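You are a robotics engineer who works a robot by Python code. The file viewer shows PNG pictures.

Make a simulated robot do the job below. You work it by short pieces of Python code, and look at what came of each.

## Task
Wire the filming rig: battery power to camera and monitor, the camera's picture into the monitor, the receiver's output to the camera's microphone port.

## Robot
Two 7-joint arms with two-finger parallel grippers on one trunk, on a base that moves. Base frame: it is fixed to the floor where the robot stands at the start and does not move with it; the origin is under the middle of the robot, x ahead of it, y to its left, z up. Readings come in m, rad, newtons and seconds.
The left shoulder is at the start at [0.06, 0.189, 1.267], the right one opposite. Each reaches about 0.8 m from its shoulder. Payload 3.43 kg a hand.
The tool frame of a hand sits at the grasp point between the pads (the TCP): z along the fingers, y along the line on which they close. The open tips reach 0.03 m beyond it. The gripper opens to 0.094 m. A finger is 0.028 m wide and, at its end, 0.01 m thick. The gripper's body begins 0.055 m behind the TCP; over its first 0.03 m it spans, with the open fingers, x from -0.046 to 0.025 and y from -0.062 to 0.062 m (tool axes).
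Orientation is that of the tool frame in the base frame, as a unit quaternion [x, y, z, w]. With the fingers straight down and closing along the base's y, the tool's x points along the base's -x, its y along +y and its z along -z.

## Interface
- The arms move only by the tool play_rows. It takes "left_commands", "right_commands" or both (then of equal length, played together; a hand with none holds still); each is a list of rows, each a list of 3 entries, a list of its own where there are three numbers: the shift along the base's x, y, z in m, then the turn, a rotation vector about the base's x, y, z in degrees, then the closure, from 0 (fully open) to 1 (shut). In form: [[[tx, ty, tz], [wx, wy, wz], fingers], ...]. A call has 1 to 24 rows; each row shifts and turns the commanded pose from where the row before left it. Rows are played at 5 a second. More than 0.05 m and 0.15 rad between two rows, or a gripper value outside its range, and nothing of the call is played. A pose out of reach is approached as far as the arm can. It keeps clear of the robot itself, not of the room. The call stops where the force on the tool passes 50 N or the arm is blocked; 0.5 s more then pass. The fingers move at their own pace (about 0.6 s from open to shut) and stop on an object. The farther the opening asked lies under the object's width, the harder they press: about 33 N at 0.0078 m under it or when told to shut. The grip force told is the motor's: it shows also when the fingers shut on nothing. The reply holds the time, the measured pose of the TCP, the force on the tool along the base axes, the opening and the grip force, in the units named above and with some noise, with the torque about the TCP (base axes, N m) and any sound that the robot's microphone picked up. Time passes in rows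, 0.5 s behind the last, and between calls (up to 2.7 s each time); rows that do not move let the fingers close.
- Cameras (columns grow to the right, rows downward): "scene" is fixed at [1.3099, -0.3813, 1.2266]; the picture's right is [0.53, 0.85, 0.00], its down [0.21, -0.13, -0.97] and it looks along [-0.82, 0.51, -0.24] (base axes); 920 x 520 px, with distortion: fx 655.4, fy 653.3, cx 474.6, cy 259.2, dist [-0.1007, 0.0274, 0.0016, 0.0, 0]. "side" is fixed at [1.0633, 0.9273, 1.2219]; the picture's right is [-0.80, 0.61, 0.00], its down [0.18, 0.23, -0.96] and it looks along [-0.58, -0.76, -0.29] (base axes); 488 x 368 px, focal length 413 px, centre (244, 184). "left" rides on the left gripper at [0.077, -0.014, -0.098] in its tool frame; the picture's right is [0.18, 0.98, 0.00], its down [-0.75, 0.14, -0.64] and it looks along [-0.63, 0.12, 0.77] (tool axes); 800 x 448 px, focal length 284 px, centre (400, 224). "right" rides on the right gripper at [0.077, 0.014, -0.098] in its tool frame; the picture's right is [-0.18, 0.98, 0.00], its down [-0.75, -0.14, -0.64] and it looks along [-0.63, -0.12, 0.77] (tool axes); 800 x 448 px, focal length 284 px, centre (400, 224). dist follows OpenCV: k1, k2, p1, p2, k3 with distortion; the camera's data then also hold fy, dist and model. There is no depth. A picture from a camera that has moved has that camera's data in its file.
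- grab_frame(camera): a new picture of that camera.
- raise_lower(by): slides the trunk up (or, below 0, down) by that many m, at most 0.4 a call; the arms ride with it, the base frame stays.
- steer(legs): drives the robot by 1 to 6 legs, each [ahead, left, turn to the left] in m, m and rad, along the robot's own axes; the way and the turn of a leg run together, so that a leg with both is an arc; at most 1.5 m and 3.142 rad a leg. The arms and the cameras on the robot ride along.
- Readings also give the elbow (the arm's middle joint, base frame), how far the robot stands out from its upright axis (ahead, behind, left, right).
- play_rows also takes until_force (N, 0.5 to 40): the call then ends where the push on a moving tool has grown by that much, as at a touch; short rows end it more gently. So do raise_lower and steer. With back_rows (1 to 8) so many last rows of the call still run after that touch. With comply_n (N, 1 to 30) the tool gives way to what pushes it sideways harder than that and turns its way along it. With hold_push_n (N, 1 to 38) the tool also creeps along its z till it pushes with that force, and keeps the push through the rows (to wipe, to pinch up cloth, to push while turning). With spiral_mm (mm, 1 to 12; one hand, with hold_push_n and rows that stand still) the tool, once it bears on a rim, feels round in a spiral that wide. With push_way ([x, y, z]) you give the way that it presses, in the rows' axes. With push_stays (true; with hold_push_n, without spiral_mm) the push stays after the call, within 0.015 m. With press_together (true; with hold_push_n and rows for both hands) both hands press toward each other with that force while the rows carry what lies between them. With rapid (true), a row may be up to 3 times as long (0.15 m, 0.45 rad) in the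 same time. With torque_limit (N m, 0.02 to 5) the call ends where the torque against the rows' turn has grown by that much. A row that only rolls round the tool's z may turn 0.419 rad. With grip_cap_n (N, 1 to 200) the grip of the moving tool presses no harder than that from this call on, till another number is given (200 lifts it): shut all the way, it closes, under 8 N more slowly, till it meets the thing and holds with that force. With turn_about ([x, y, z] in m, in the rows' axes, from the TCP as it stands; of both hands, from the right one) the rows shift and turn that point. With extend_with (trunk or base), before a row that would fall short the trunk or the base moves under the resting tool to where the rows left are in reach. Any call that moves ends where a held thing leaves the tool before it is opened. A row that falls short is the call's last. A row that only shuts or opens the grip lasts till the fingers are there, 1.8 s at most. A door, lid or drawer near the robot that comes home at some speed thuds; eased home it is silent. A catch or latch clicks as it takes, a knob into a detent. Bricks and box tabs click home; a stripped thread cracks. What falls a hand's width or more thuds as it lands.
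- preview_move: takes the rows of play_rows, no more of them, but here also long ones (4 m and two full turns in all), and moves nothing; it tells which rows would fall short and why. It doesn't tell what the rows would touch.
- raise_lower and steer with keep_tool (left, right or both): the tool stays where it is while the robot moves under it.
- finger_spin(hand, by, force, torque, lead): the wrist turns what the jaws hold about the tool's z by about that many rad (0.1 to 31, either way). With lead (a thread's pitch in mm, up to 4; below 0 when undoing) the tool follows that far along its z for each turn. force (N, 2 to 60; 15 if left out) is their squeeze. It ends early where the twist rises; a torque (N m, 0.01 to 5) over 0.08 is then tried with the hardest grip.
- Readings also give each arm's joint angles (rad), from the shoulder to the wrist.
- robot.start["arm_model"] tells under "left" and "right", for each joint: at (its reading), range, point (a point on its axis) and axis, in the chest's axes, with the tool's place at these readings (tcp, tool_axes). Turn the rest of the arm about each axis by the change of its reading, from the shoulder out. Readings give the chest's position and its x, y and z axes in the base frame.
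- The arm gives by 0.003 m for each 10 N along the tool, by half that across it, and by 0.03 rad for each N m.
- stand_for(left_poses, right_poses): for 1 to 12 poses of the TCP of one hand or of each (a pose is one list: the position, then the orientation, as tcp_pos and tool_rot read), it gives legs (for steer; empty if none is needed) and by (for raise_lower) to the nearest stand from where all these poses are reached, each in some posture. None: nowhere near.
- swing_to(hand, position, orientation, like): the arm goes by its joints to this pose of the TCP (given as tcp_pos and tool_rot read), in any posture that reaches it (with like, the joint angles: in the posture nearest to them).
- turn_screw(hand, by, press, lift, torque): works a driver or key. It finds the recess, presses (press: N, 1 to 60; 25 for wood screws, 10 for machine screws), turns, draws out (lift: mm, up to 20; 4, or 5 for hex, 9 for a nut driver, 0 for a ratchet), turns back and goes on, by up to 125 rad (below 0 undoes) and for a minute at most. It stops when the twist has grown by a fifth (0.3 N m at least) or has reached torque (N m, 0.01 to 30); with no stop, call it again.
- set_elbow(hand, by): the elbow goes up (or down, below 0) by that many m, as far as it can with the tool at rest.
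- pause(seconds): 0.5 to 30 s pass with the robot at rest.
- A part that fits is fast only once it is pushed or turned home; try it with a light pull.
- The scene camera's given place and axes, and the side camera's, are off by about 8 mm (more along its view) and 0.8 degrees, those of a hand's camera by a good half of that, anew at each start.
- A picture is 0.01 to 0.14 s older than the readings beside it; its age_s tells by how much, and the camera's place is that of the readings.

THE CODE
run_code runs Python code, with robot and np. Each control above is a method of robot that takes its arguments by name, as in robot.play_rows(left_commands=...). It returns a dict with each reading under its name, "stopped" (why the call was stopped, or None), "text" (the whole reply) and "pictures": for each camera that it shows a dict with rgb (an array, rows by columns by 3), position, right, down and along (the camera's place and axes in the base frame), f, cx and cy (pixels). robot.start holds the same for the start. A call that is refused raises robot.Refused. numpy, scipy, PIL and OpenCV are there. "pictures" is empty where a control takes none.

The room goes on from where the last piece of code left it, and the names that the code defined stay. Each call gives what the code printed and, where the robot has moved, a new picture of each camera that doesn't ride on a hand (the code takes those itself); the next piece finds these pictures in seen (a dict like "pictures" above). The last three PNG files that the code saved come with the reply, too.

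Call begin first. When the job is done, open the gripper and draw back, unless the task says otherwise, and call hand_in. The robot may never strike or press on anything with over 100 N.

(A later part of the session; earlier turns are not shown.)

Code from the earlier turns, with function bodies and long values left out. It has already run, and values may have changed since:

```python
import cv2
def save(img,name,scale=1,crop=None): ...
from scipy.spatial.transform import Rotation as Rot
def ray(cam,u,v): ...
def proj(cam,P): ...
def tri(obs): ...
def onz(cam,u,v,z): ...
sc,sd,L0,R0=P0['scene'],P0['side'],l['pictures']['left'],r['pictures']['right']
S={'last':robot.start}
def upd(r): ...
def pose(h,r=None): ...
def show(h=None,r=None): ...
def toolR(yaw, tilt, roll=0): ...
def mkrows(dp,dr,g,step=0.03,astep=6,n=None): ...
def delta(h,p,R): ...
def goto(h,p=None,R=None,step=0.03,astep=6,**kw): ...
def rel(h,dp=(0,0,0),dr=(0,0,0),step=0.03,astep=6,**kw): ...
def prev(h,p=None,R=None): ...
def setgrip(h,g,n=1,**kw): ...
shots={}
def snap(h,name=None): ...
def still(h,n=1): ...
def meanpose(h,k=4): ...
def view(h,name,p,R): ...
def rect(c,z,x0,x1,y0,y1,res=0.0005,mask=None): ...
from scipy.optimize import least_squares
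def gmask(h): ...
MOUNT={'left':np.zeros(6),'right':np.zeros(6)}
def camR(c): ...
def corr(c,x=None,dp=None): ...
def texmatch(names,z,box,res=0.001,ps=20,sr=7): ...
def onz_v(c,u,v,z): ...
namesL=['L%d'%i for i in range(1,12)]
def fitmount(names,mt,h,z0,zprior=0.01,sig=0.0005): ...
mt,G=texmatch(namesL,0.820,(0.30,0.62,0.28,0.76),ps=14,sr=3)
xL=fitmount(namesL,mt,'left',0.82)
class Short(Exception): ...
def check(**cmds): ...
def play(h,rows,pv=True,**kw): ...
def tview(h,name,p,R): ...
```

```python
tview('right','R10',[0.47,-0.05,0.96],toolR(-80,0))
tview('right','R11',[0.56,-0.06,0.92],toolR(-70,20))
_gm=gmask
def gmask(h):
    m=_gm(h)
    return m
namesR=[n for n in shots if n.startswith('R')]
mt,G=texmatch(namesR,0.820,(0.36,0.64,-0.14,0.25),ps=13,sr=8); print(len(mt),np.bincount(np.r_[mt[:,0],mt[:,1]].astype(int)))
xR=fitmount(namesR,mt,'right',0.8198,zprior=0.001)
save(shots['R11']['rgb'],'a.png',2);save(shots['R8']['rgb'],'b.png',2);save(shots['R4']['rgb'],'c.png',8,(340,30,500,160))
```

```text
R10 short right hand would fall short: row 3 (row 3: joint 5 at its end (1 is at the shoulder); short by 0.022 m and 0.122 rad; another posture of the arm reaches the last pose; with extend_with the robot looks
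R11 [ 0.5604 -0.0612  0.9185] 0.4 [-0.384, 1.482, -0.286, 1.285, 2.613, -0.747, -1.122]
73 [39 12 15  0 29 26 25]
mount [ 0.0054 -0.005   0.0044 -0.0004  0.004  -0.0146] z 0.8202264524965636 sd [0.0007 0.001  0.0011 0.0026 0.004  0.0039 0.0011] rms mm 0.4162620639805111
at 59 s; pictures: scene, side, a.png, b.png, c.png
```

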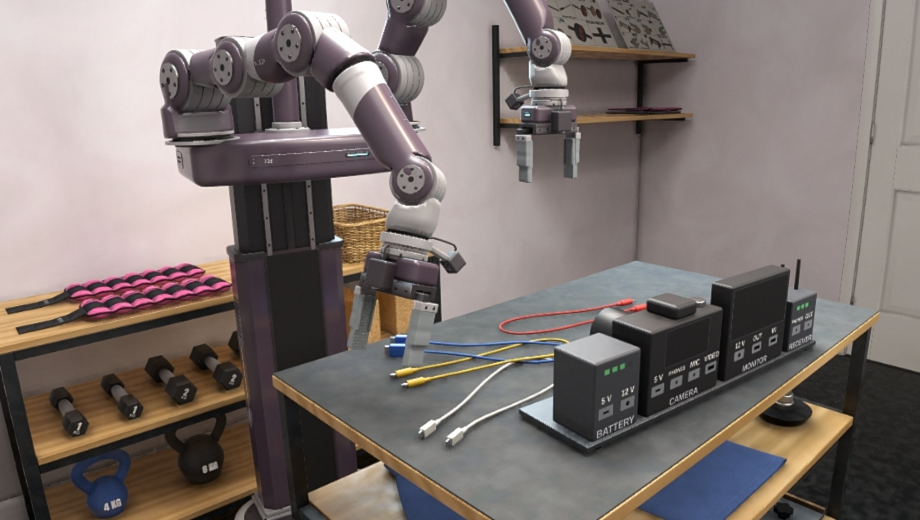

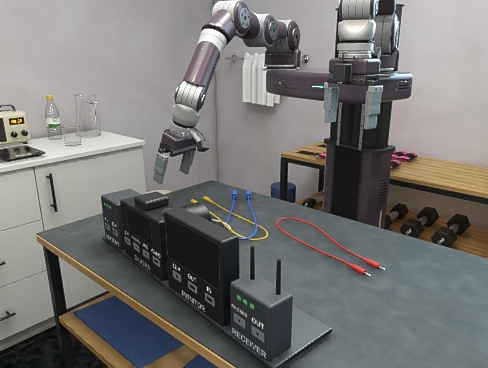

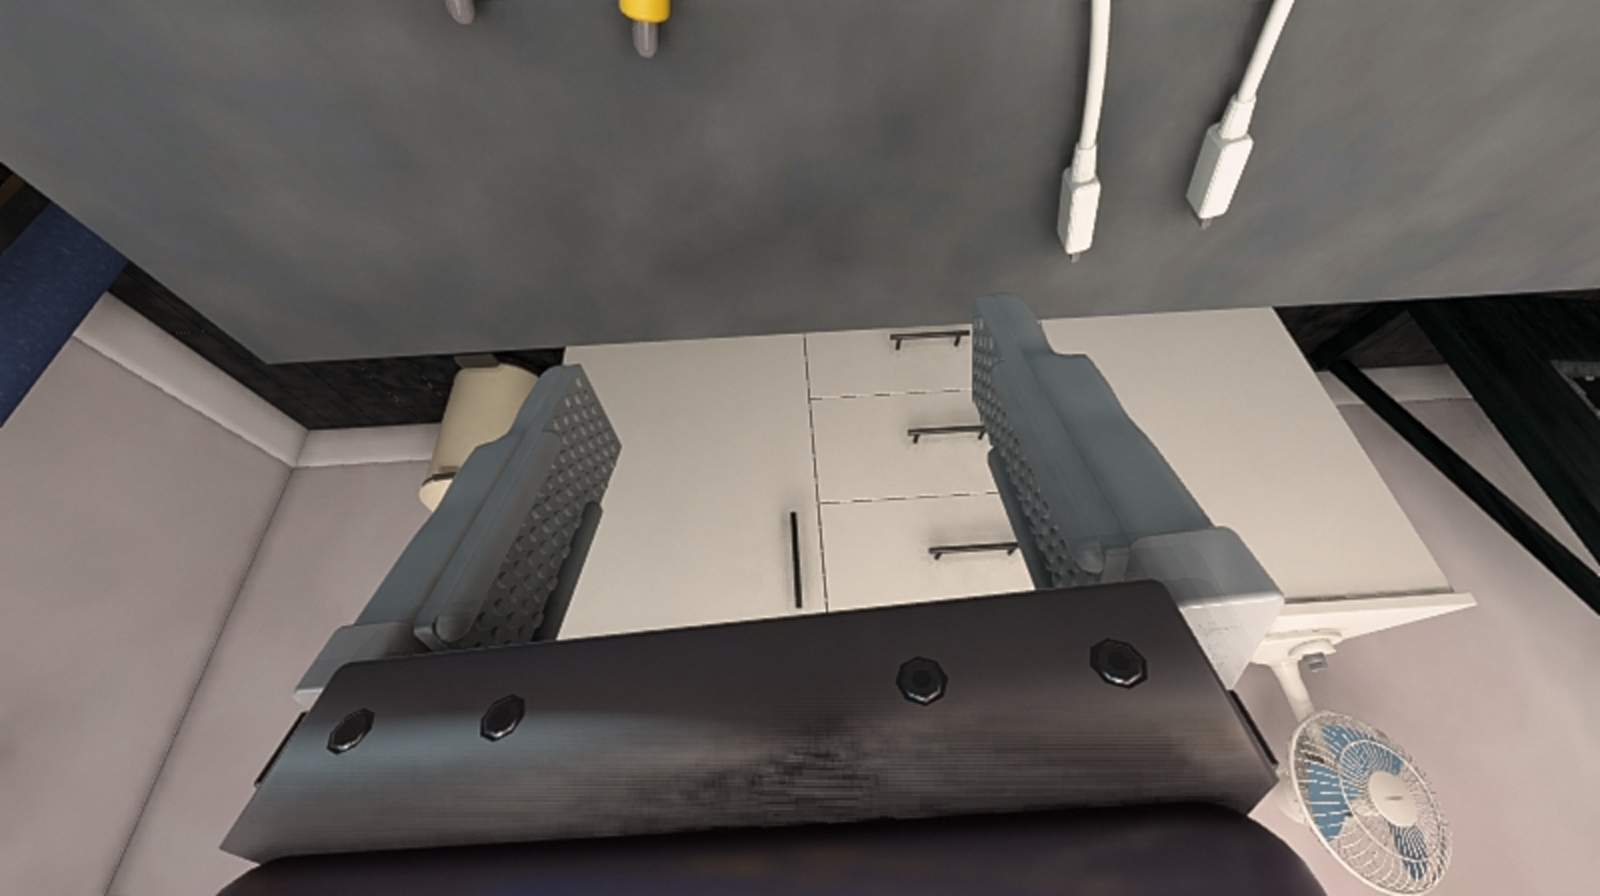

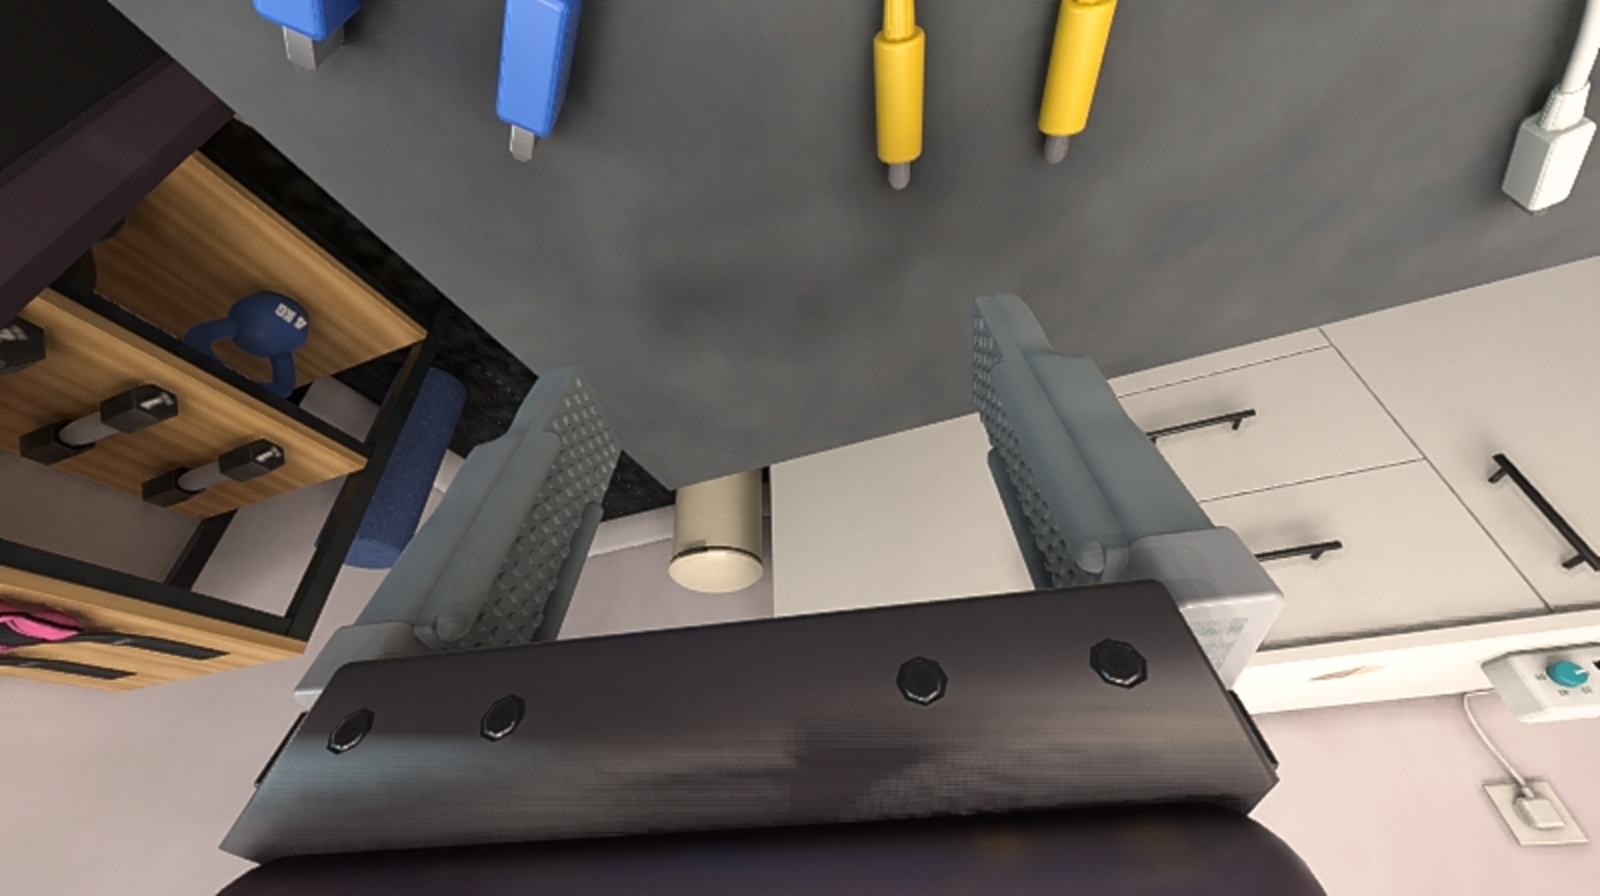

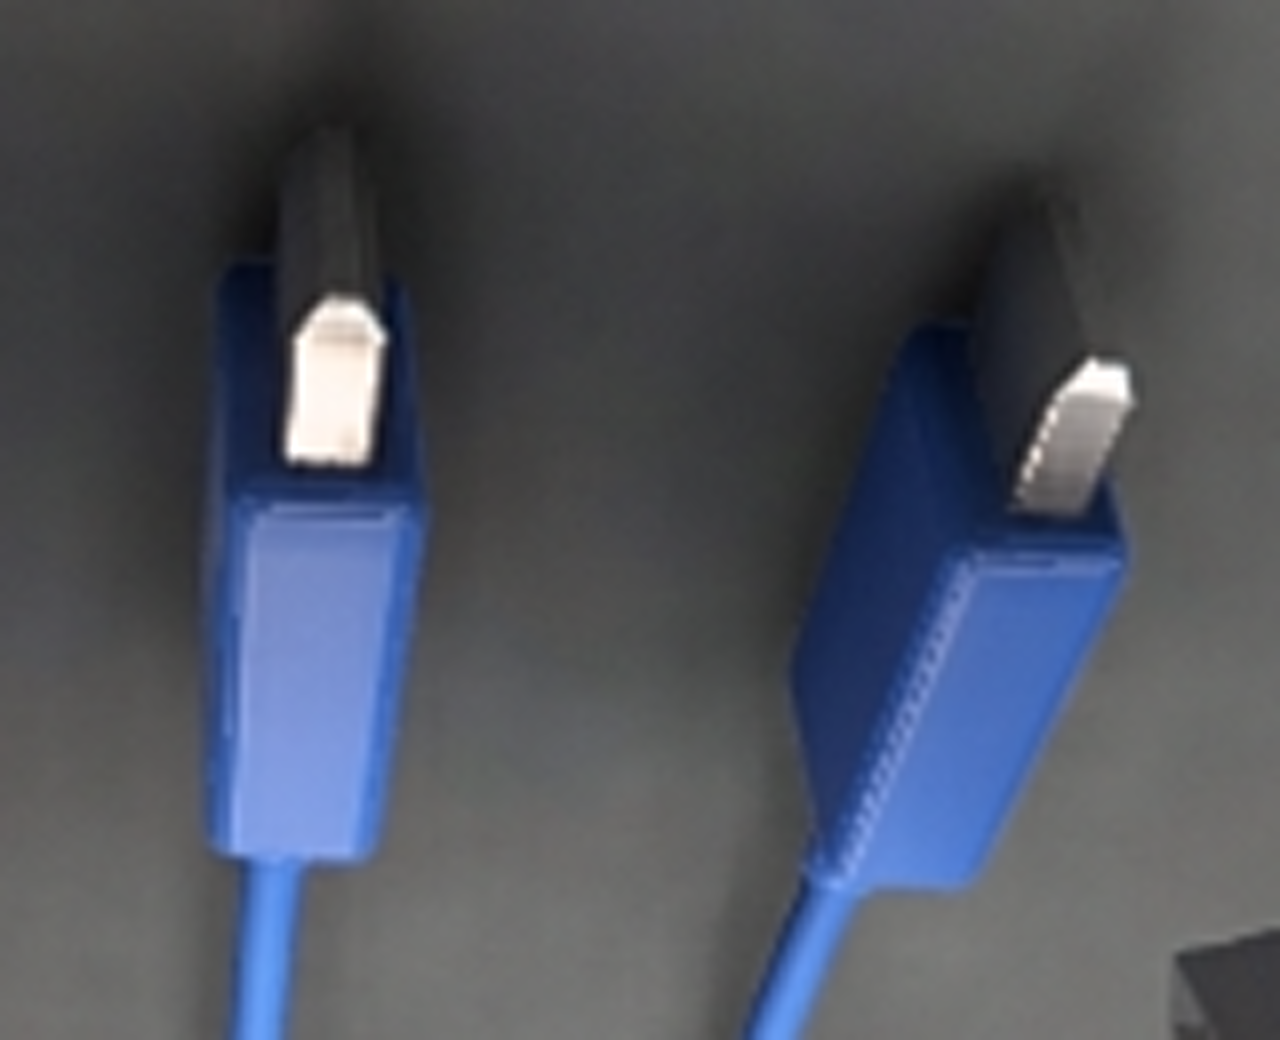

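```python
MOUNT['right']=xR[:6].copy()
AM=robot.start['arm_model']
def fk(h,q,full=False):
    m=AM[h]; R=np.eye(3); t=np.zeros(3); pts=[]
    for i in range(7):
        a=np.array(m['axis'][i]);a=a/np.linalg.norm(a);p=np.array(m['point'][i])
        pts.append(R@p+t)
        Ri=Rot.from_rotvec(a*(q[i]-m['at'][i])).as_matrix()
        t=R@(p-Ri@p)+t; R=R@Ri
    P=R@np.array(m['tcp'])+t; RR=R@np.array(m['tool_axes']).T
    return (P,RR,pts) if full else (P,RR)
def chest(r=None):
    r=r or S['last']; return np.array(r['chest position']),np.array(r['chest axes']).T
def ik(h,p,R,q0=None,ch=None,w=0.02,margin=0.03):
    cp,cR=ch or chest()
    pc=cR.T@(np.array(p)-cp); Rc=cR.T@R.as_matrix()
    q0=np.array(S['last'][h+'_joint angles'] if q0 is None else q0,float)
    rg=np.array(AM[h]['range']); lo,hi=rg[:,0]+margin,rg[:,1]-margin
    def f(q):
        P,RR=fk(h,q); return np.r_[(P-pc)*10,Rot.from_matrix(RR@Rc.T).as_rotvec(),w*0.1*(q-q0)]
    s=least_squares(f,np.clip(q0,lo+1e-4,hi-1e-4),bounds=(lo,hi))
    return s.x,np.linalg.norm(s.fun[:3])/10,np.linalg.norm(s.fun[3:6])
def chest_at(x,y,hd,z=None):
    return np.array([x,y,z or chest()[0][2]]),Rot.from_euler('z',hd,degrees=True).as_matrix()
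for h in ['left','right']:
    cp,cR=chest();P,RR=fk(h,S['last'][h+'_joint angles']);print(cp+cR@P,pose(h)[0])
rel('right',[-0.08,-0.05,0.18])
r=upd(robot.swing_to(hand='right',position=[0.36,-0.25,1.15],orientation=list(toolR(0,0).as_quat()),like=[0.2,0.4,0.2,2.0,0,0.6,-0.2])); show('right')
print(r['text'])
```

```text
[0.3583 0.3616 1.0999] [0.3596 0.3599 1.0998]
[ 0.5594 -0.0607  0.9189] [ 0.5604 -0.0612  0.9185]
right p [ 0.3599 -0.2508  1.1495] q [0.002 1.    0.    0.001] F [-1.0, -0.1, 1.0] T [0.01, -0.05, 0.03] gap 0.0939 gf 0.0 j [0.206, 0.349, -0.134, 2.323, 0.003, 0.6, -0.206]
time_s: 64.2
left_tcp_pos: [0.3596, 0.3591, 1.0997]
left_tool_rot: [-0.002, 1.0, -0.002, 0.0]
left_force: [-0.6, -0.5, 0.8]
left_ft_torque: [0.0, -0.02, -0.01]
left_finger_gap: 0.0938
left_grip_force: 0.1
left_joint angles: [0.52, 0.419, 0.136, 2.063, 0.005, 0.524, -0.52]
left_elbow: [0.2135, 0.276, 1.5238]
right_tcp_pos: [0.3599, -0.2508, 1.1495]
right_tool_rot: [0.002, 1.0, 0.0, 0.001]
right_force: [-1.0, -0.1, 1.0]
right_ft_torque: [0.01, -0.05, 0.03]
right_finger_gap: 0.0939
right_grip_force: 0.0
right_joint angles: [0.206, 0.349, -0.134, 2.323, 0.003, 0.6, -0.206]
right_elbow: [0.1757, -0.2169, 1.5582]
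trunk travel left (down, up): [-0.831, 0.159]
robot x, y, heading: [0.0013, -0.0027, 0.003]
stands out: [0.413, 0.23, 0.421, 0.313]
chest position: [0.0013, 0.0008, 1.2602]
chest axes: [[1.0, 0.0, -0.0012], [0.0, 1.0, -0.0004], [0.0012, 0.0004, 1.0]]
at 64 s; pictures: scene, side
```

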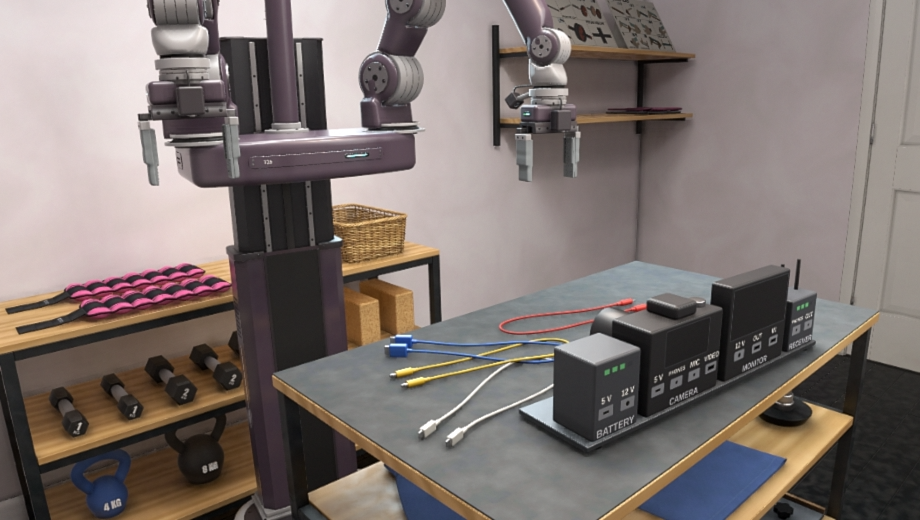

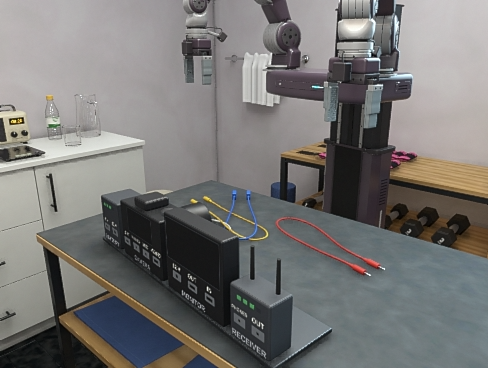

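```python
tview('left','P0',[0.48,0.36,1.25],toolR(10,35))
tview('left','P1',[0.40,0.52,1.25],toolR(55,35))
tview('left','P2',[0.25,0.58,1.25],toolR(100,30))
tview('left','P3',[0.20,0.52,1.22],toolR(165,5))
for i,n in enumerate(['P0','P1','P2']):
    save(shots[n]['rgb'][::-1,::-1][130:].copy(),'abc'[i]+'.png',2)
```

```text
P0 [0.4795 0.3623 1.2509] 0.5 [0.466, 0.206, 0.066, 1.984, 0.501, 0.34, -0.724]
P1 [0.4006 0.5177 1.2504] 0.4 [0.707, 0.253, 0.066, 1.929, -0.478, 0.323, 0.667]
P2 [0.2499 0.58   1.2472] 0.2 [0.951, 0.211, 0.119, 1.885, -0.632, 0.642, 1.253]
P3 [0.2004 0.5216 1.222 ] 0.3 [1.127, 0.232, 0.122, 1.848, -0.103, 0.96, 1.813]
at 75 s; pictures: scene, side, a.png, b.png, c.png
```

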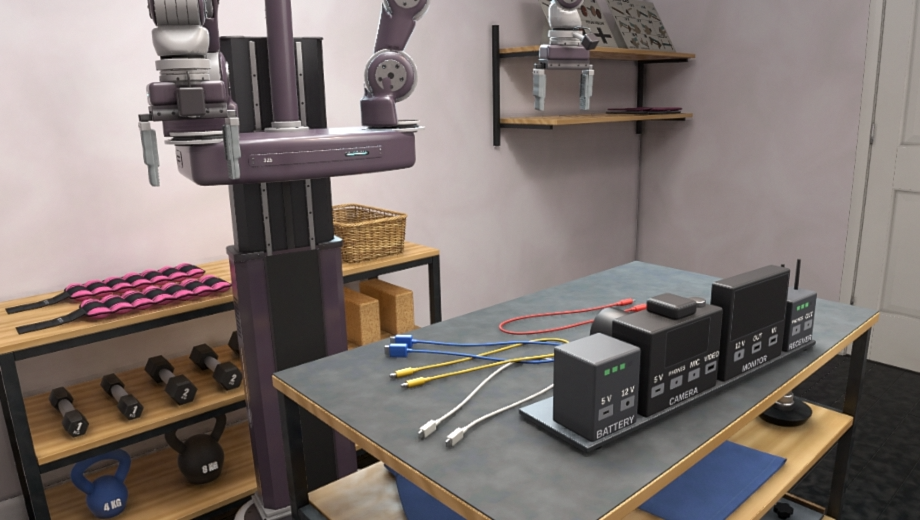

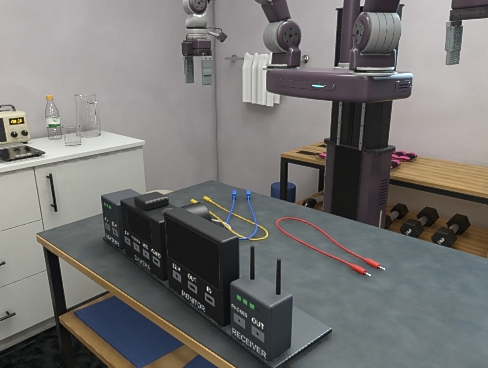

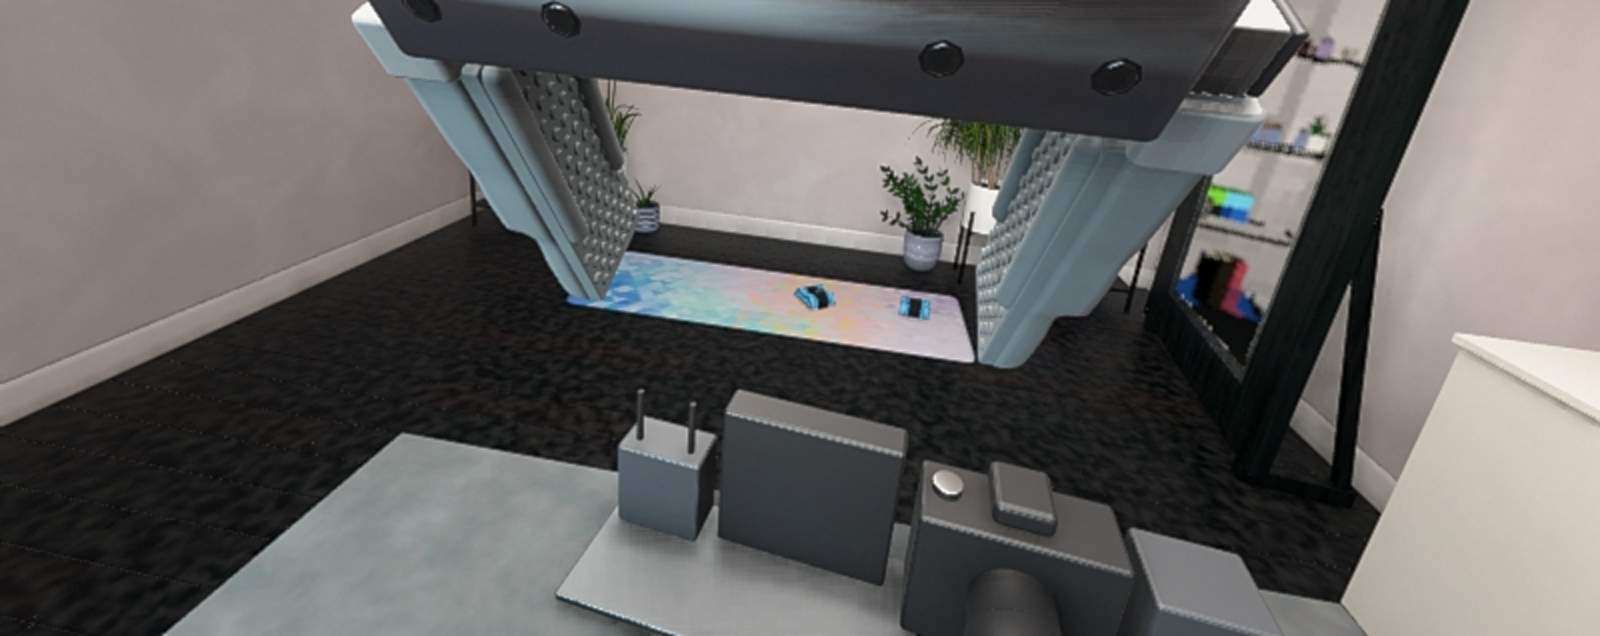

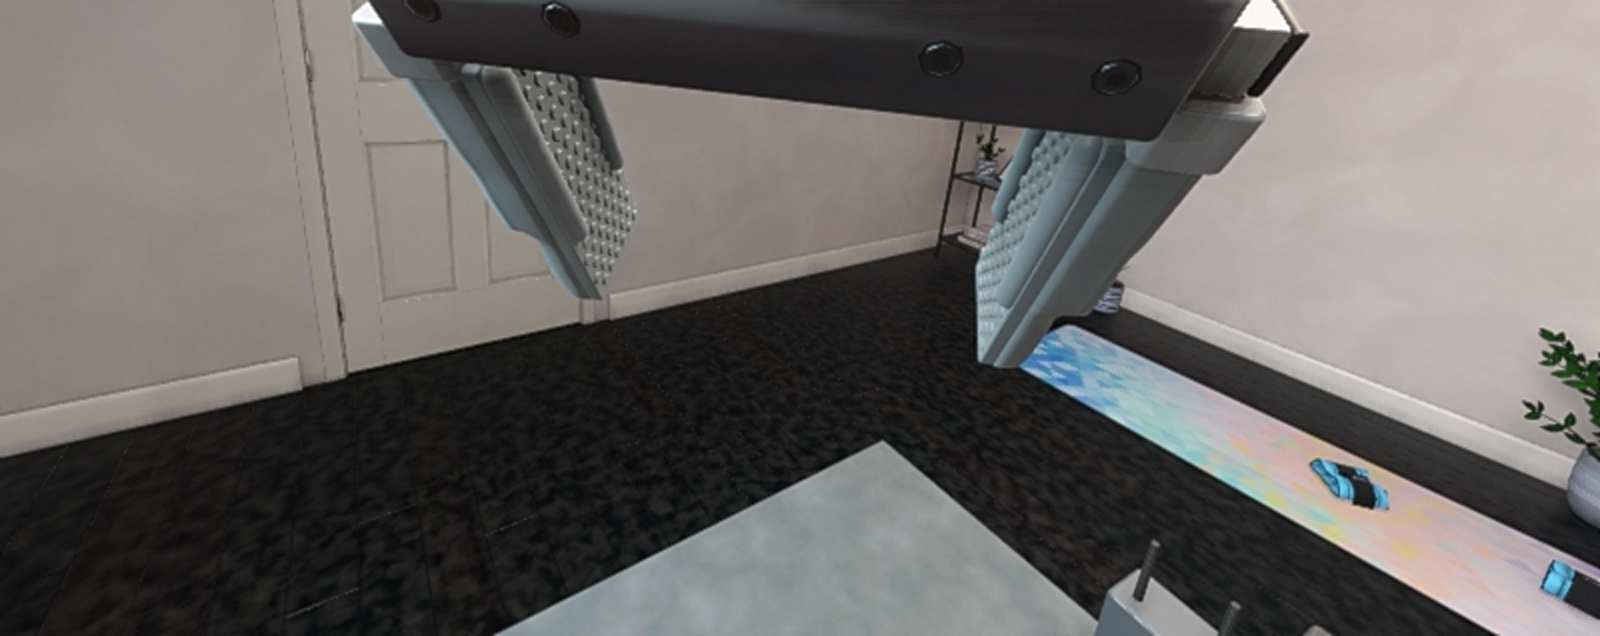

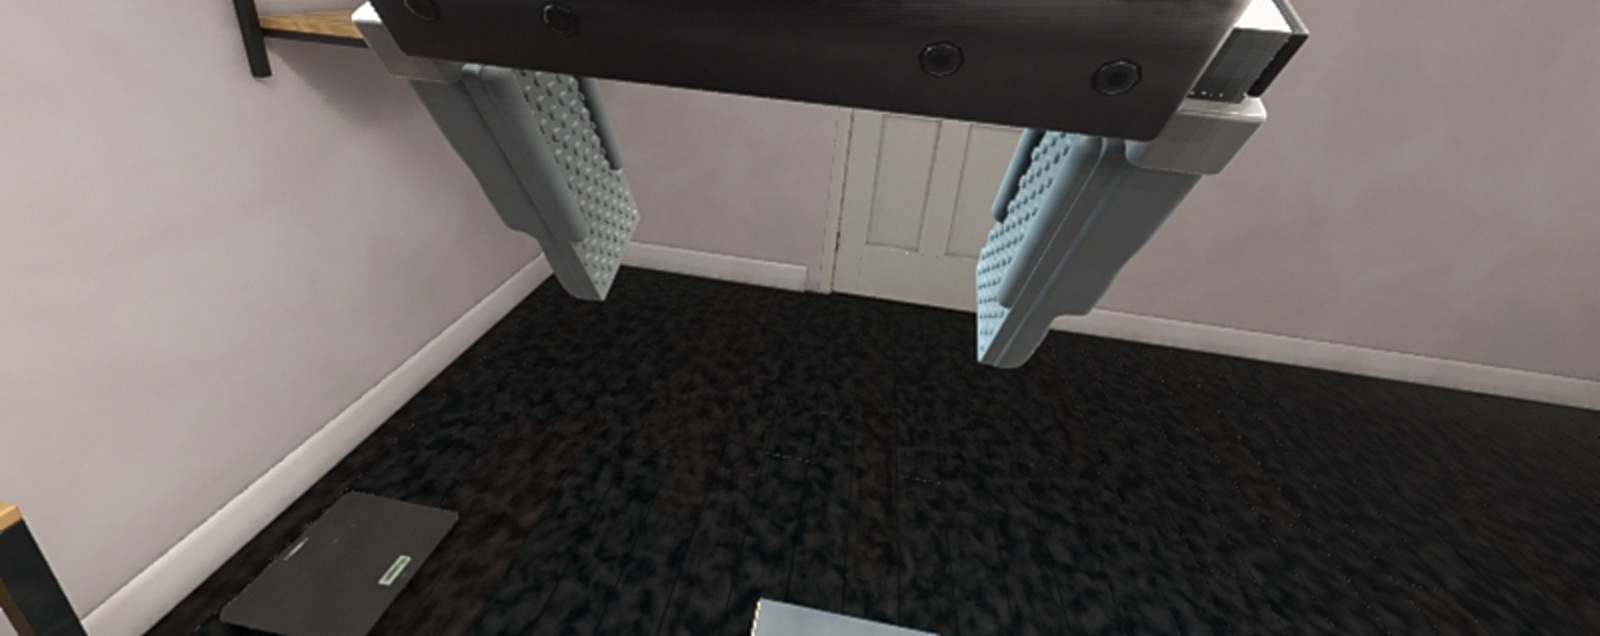

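```python
def flip(u,v): return 800-u/2, 448-130-v/2
c=corr(shots['P2'])
for n,(u,v) in {'scale1':(457,515),'scale2':(352,492),'scale3':(222,615),'wall1':(150,632),'wall2':(550,278)}.items(): print(n,onz(c,*flip(u,v),0.01))
print('tc',onz(c,*flip(760,601),0.82),onz(corr(shots['P1']),*flip(883,441),0.82),onz(corr(shots['P0']),*flip(403,434),0.82))
print('mirror',onz(corr(shots['P0']),*flip(1235,480),0),onz(corr(shots['P0']),*flip(1148,330),0))
print('rack top',tri([(sc,440,250),(c,*flip(20,505))]))
c=corr(shots['R11']); print('tc -y',onz(c,268/2,362/2,0.82),onz(c,799,288/2,0.82))
save(shots['P3']['rgb'][::-1,::-1].copy(),'a.png',2)
goto('left',[0.36,0.36,1.15],toolR(90,0))
goto('left',[0.36,0.30,1.15],toolR(0,0))
tview('right','P4',[0.22,-0.42,1.05],toolR(-10,-15))
save(shots['P4']['rgb'],'b.png',2)
```

```text
scale1 [-0.7162  1.1809  0.01  ]
scale2 [-0.9944  1.1317  0.01  ]
scale3 [-0.9426  0.8441  0.01  ]
wall1 [-1.0263  0.7769  0.01  ]
wall2 [-1.2862  2.1469  0.01  ]
tc [0.1928 0.7671 0.82  ] [0.7394 0.873  0.82  ] [0.7391 0.8674 0.82  ]
mirror [ 2.2851 -0.6596  0.    ] [ 3.321  -0.6379  0.    ]
rack top (array([-0.5406,  0.628 ,  0.7346]), [0.0027, 0.0027])
tc -y [ 0.3709 -0.1738  0.82  ] [ 0.909 -0.063  0.82 ]
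P4 [ 0.2204 -0.4202  1.0499] 0.1 [0.85, 0.635, 0.03, 2.227, -0.353, 0.483, -0.346]
at 85 s; pictures: scene, side, a.png, b.png
```

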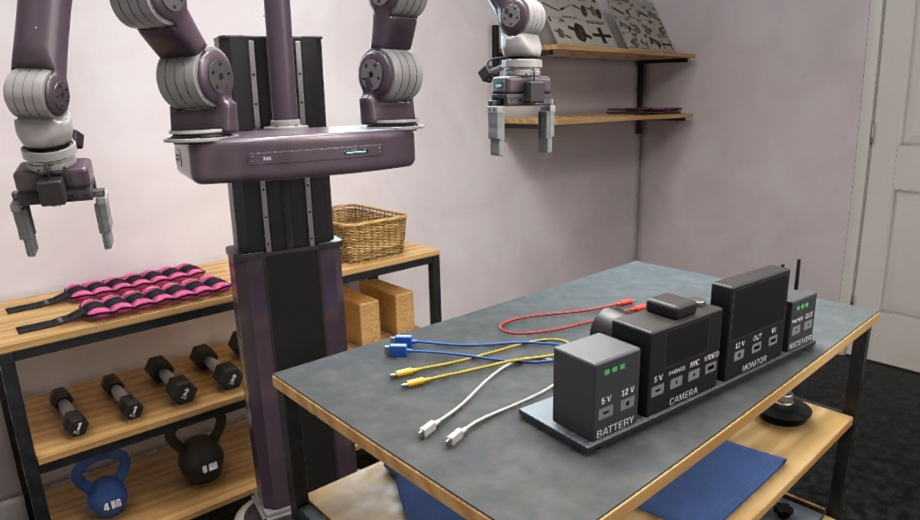

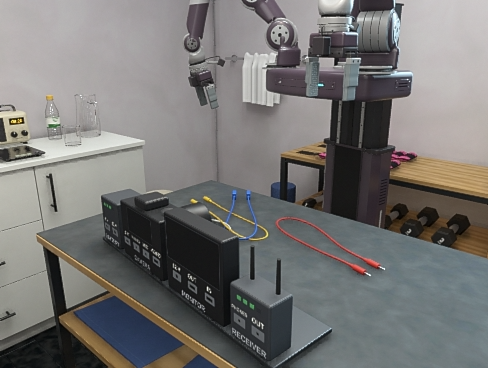

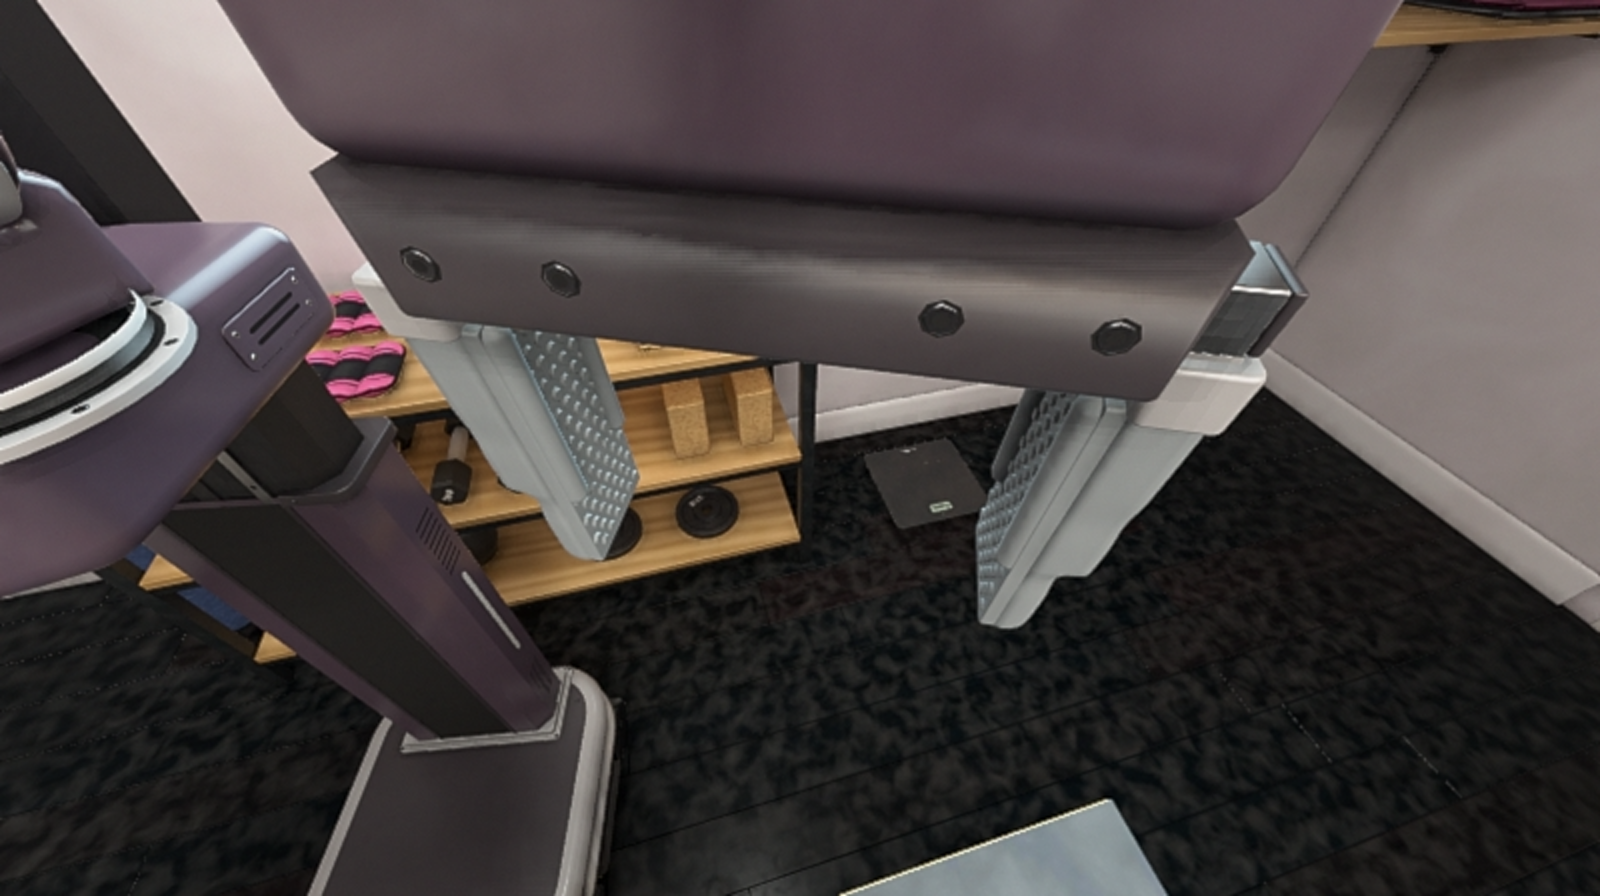

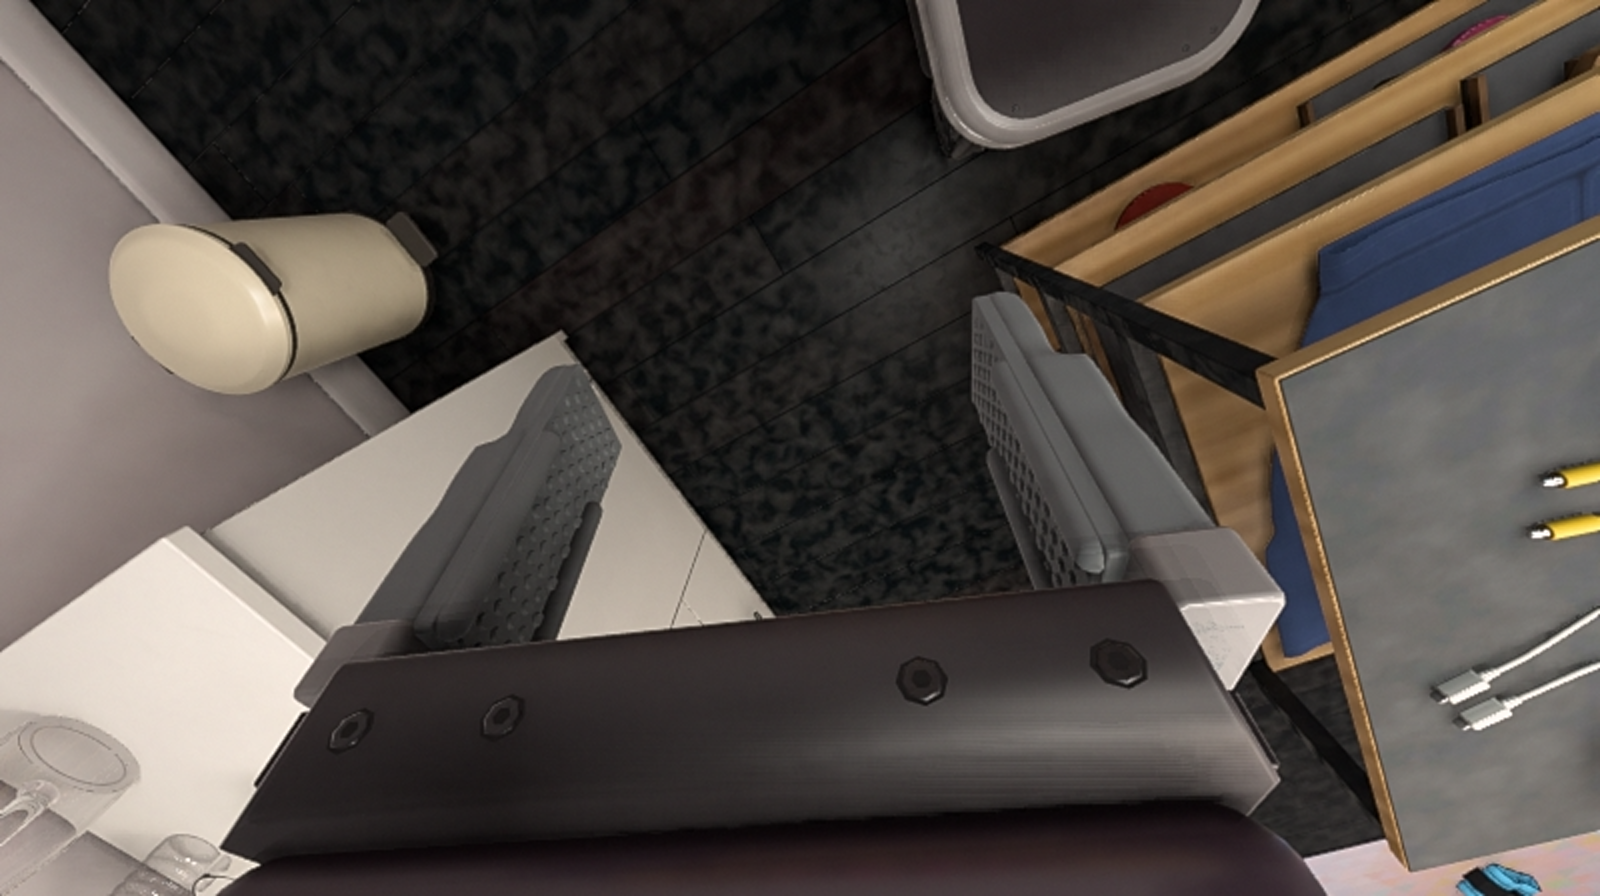

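```python
goto('right',[0.36,-0.22,1.10],toolR(0,0))
tview('right','R12',[0.45,0.0,1.02],toolR(0,-5))
tview('right','R13',[0.45,0.0,0.97],toolR(-60,0))
tview('right','R14',[0.42,-0.02,0.93],toolR(-120,0))
tview('right','R15',[0.42,-0.02,1.0],toolR(-30,0))
tview('right','R16',[0.42,0.0,0.96],toolR(60,0))
tview('right','R17',[0.42,0.0,0.93],toolR(120,0))
tview('right','R18',[0.42,-0.05,1.0],toolR(30,0))
tview('right','R19',[0.40,-0.15,1.08],toolR(0,0))
namesR=[n for n in shots if n.startswith('R')]
def gmask(h):
    m=np.ones((448,800),np.uint8)
    if h=='left': poly=np.array([(0,896),(180,896),(280,590),(325,505),(500,305),(575,255),(635,260),(635,400),(600,500),(985,540),(950,415),(995,320),(1040,330),(1110,400),(1260,600),(1300,720),(1400,896)])/2
    else: poly=np.array([(200,896),(285,680),(470,440),(540,365),(585,360),(630,445),(570,630),(1020,585),(965,400),(968,290),(1025,290),(1095,355),(1290,590),(1290,790),(1340,896)])/2
    cv2.fillPoly(m,[poly.astype(np.int32)],0)
    return cv2.erode(m,np.ones((13,13),np.uint8),borderValue=0)
mt,G=texmatch(namesR,0.820,(0.36,0.64,-0.14,0.30),ps=12,sr=4); print(len(mt),np.bincount(np.r_[mt[:,0],mt[:,1]].astype(int)))
xR=fitmount(namesR,mt,'right',0.8198,zprior=0.001); MOUNT['right']=xR[:6].copy()
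def topview(c,z,box,res=0.0005,grid=0.05):
    x0,x1,y0,y1=box
    im=rect(corr(c),z,x0,x1,y0,y1,res)[0]
    im=np.ascontiguousarray(im.transpose(1,0,2)[::-1,::-1])  # x up, y left
    H,W=im.shape[:2]; ov=im.copy()
    for x in np.arange(np.ceil(x0/grid)*grid,x1,grid):
        v=int(round(H-1-(x-x0)/res)); cv2.line(ov,(0,v),(W,v),(0,255,0),1); cv2.putText(im,'%.2f'%x,(2,v-2),0,0.45,(0,255,0),1)
    for y in np.arange(np.ceil(y0/grid)*grid,y1,grid):
        u=int(round(W-1-(y-y0)/res)); cv2.line(ov,(u,0),(u,H),(0,255,0),1); cv2.putText(im,'%.2f'%y,(u+2,12),0,0.45,(0,255,0),1)
    return cv2.addWeighted(im,0.75,ov,0.25,0)
save(topview(shots['s1'],0.823,(0.3,0.75,-0.15,0.62)),'a.png')
save(topview(shots['R1'],0.823,(0.3,0.75,-0.15,0.62)),'b.png')
L0['hand']='left'
save(topview(L0,0.823,(0.3,0.75,-0.15,0.62)),'c.png')
```

```text
R12 [0.4499 0.0005 1.0222] 0.2 [-0.433, 0.925, -0.026, 1.679, 0.065, 0.641, 0.382]
R13 [0.4506 0.0008 0.9703] 0.3 [-0.454, 0.991, 0.049, 1.67, 0.0, 0.429, 1.496]
R14 [ 0.4201 -0.0182  0.9295] 0.2 [-0.44, 1.005, 0.148, 1.731, 0.003, 0.253, 2.532]
R15 [ 0.4199 -0.0203  0.9998] 0.5 [-0.438, 0.805, 0.141, 1.822, -0.014, 0.37, 0.981]
R16 [ 0.42   -0.0012  0.9608] 0.3 [-0.482, 0.913, 0.182, 1.71, -0.007, 0.342, -0.56]
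R17 [0.4215 0.0001 0.9283] 0.4 [-0.482, 0.986, 0.216, 1.641, 0.012, 0.3, -1.63]
R18 [ 0.4179 -0.0475  1.0014] 0.4 [-0.377, 0.733, 0.239, 1.815, -0.016, 0.354, -0.131]
R19 [ 0.4013 -0.1533  1.0792] 0.3 [-0.105, 0.449, 0.227, 2.03, -0.005, 0.431, 0.105]
2325 [418 229 262   7 290 259 307 445 347 265 485 355  96 443 442]
mount [ 0.0043 -0.0058  0.0076 -0.0018  0.0026 -0.0078] z 0.8225964750572002 sd [0.0003 0.0009 0.0009 0.0007 0.0022 0.0023 0.0014] rms mm 0.37212948248192107
at 115 s; pictures: scene, side, a.png, b.png, c.png
```

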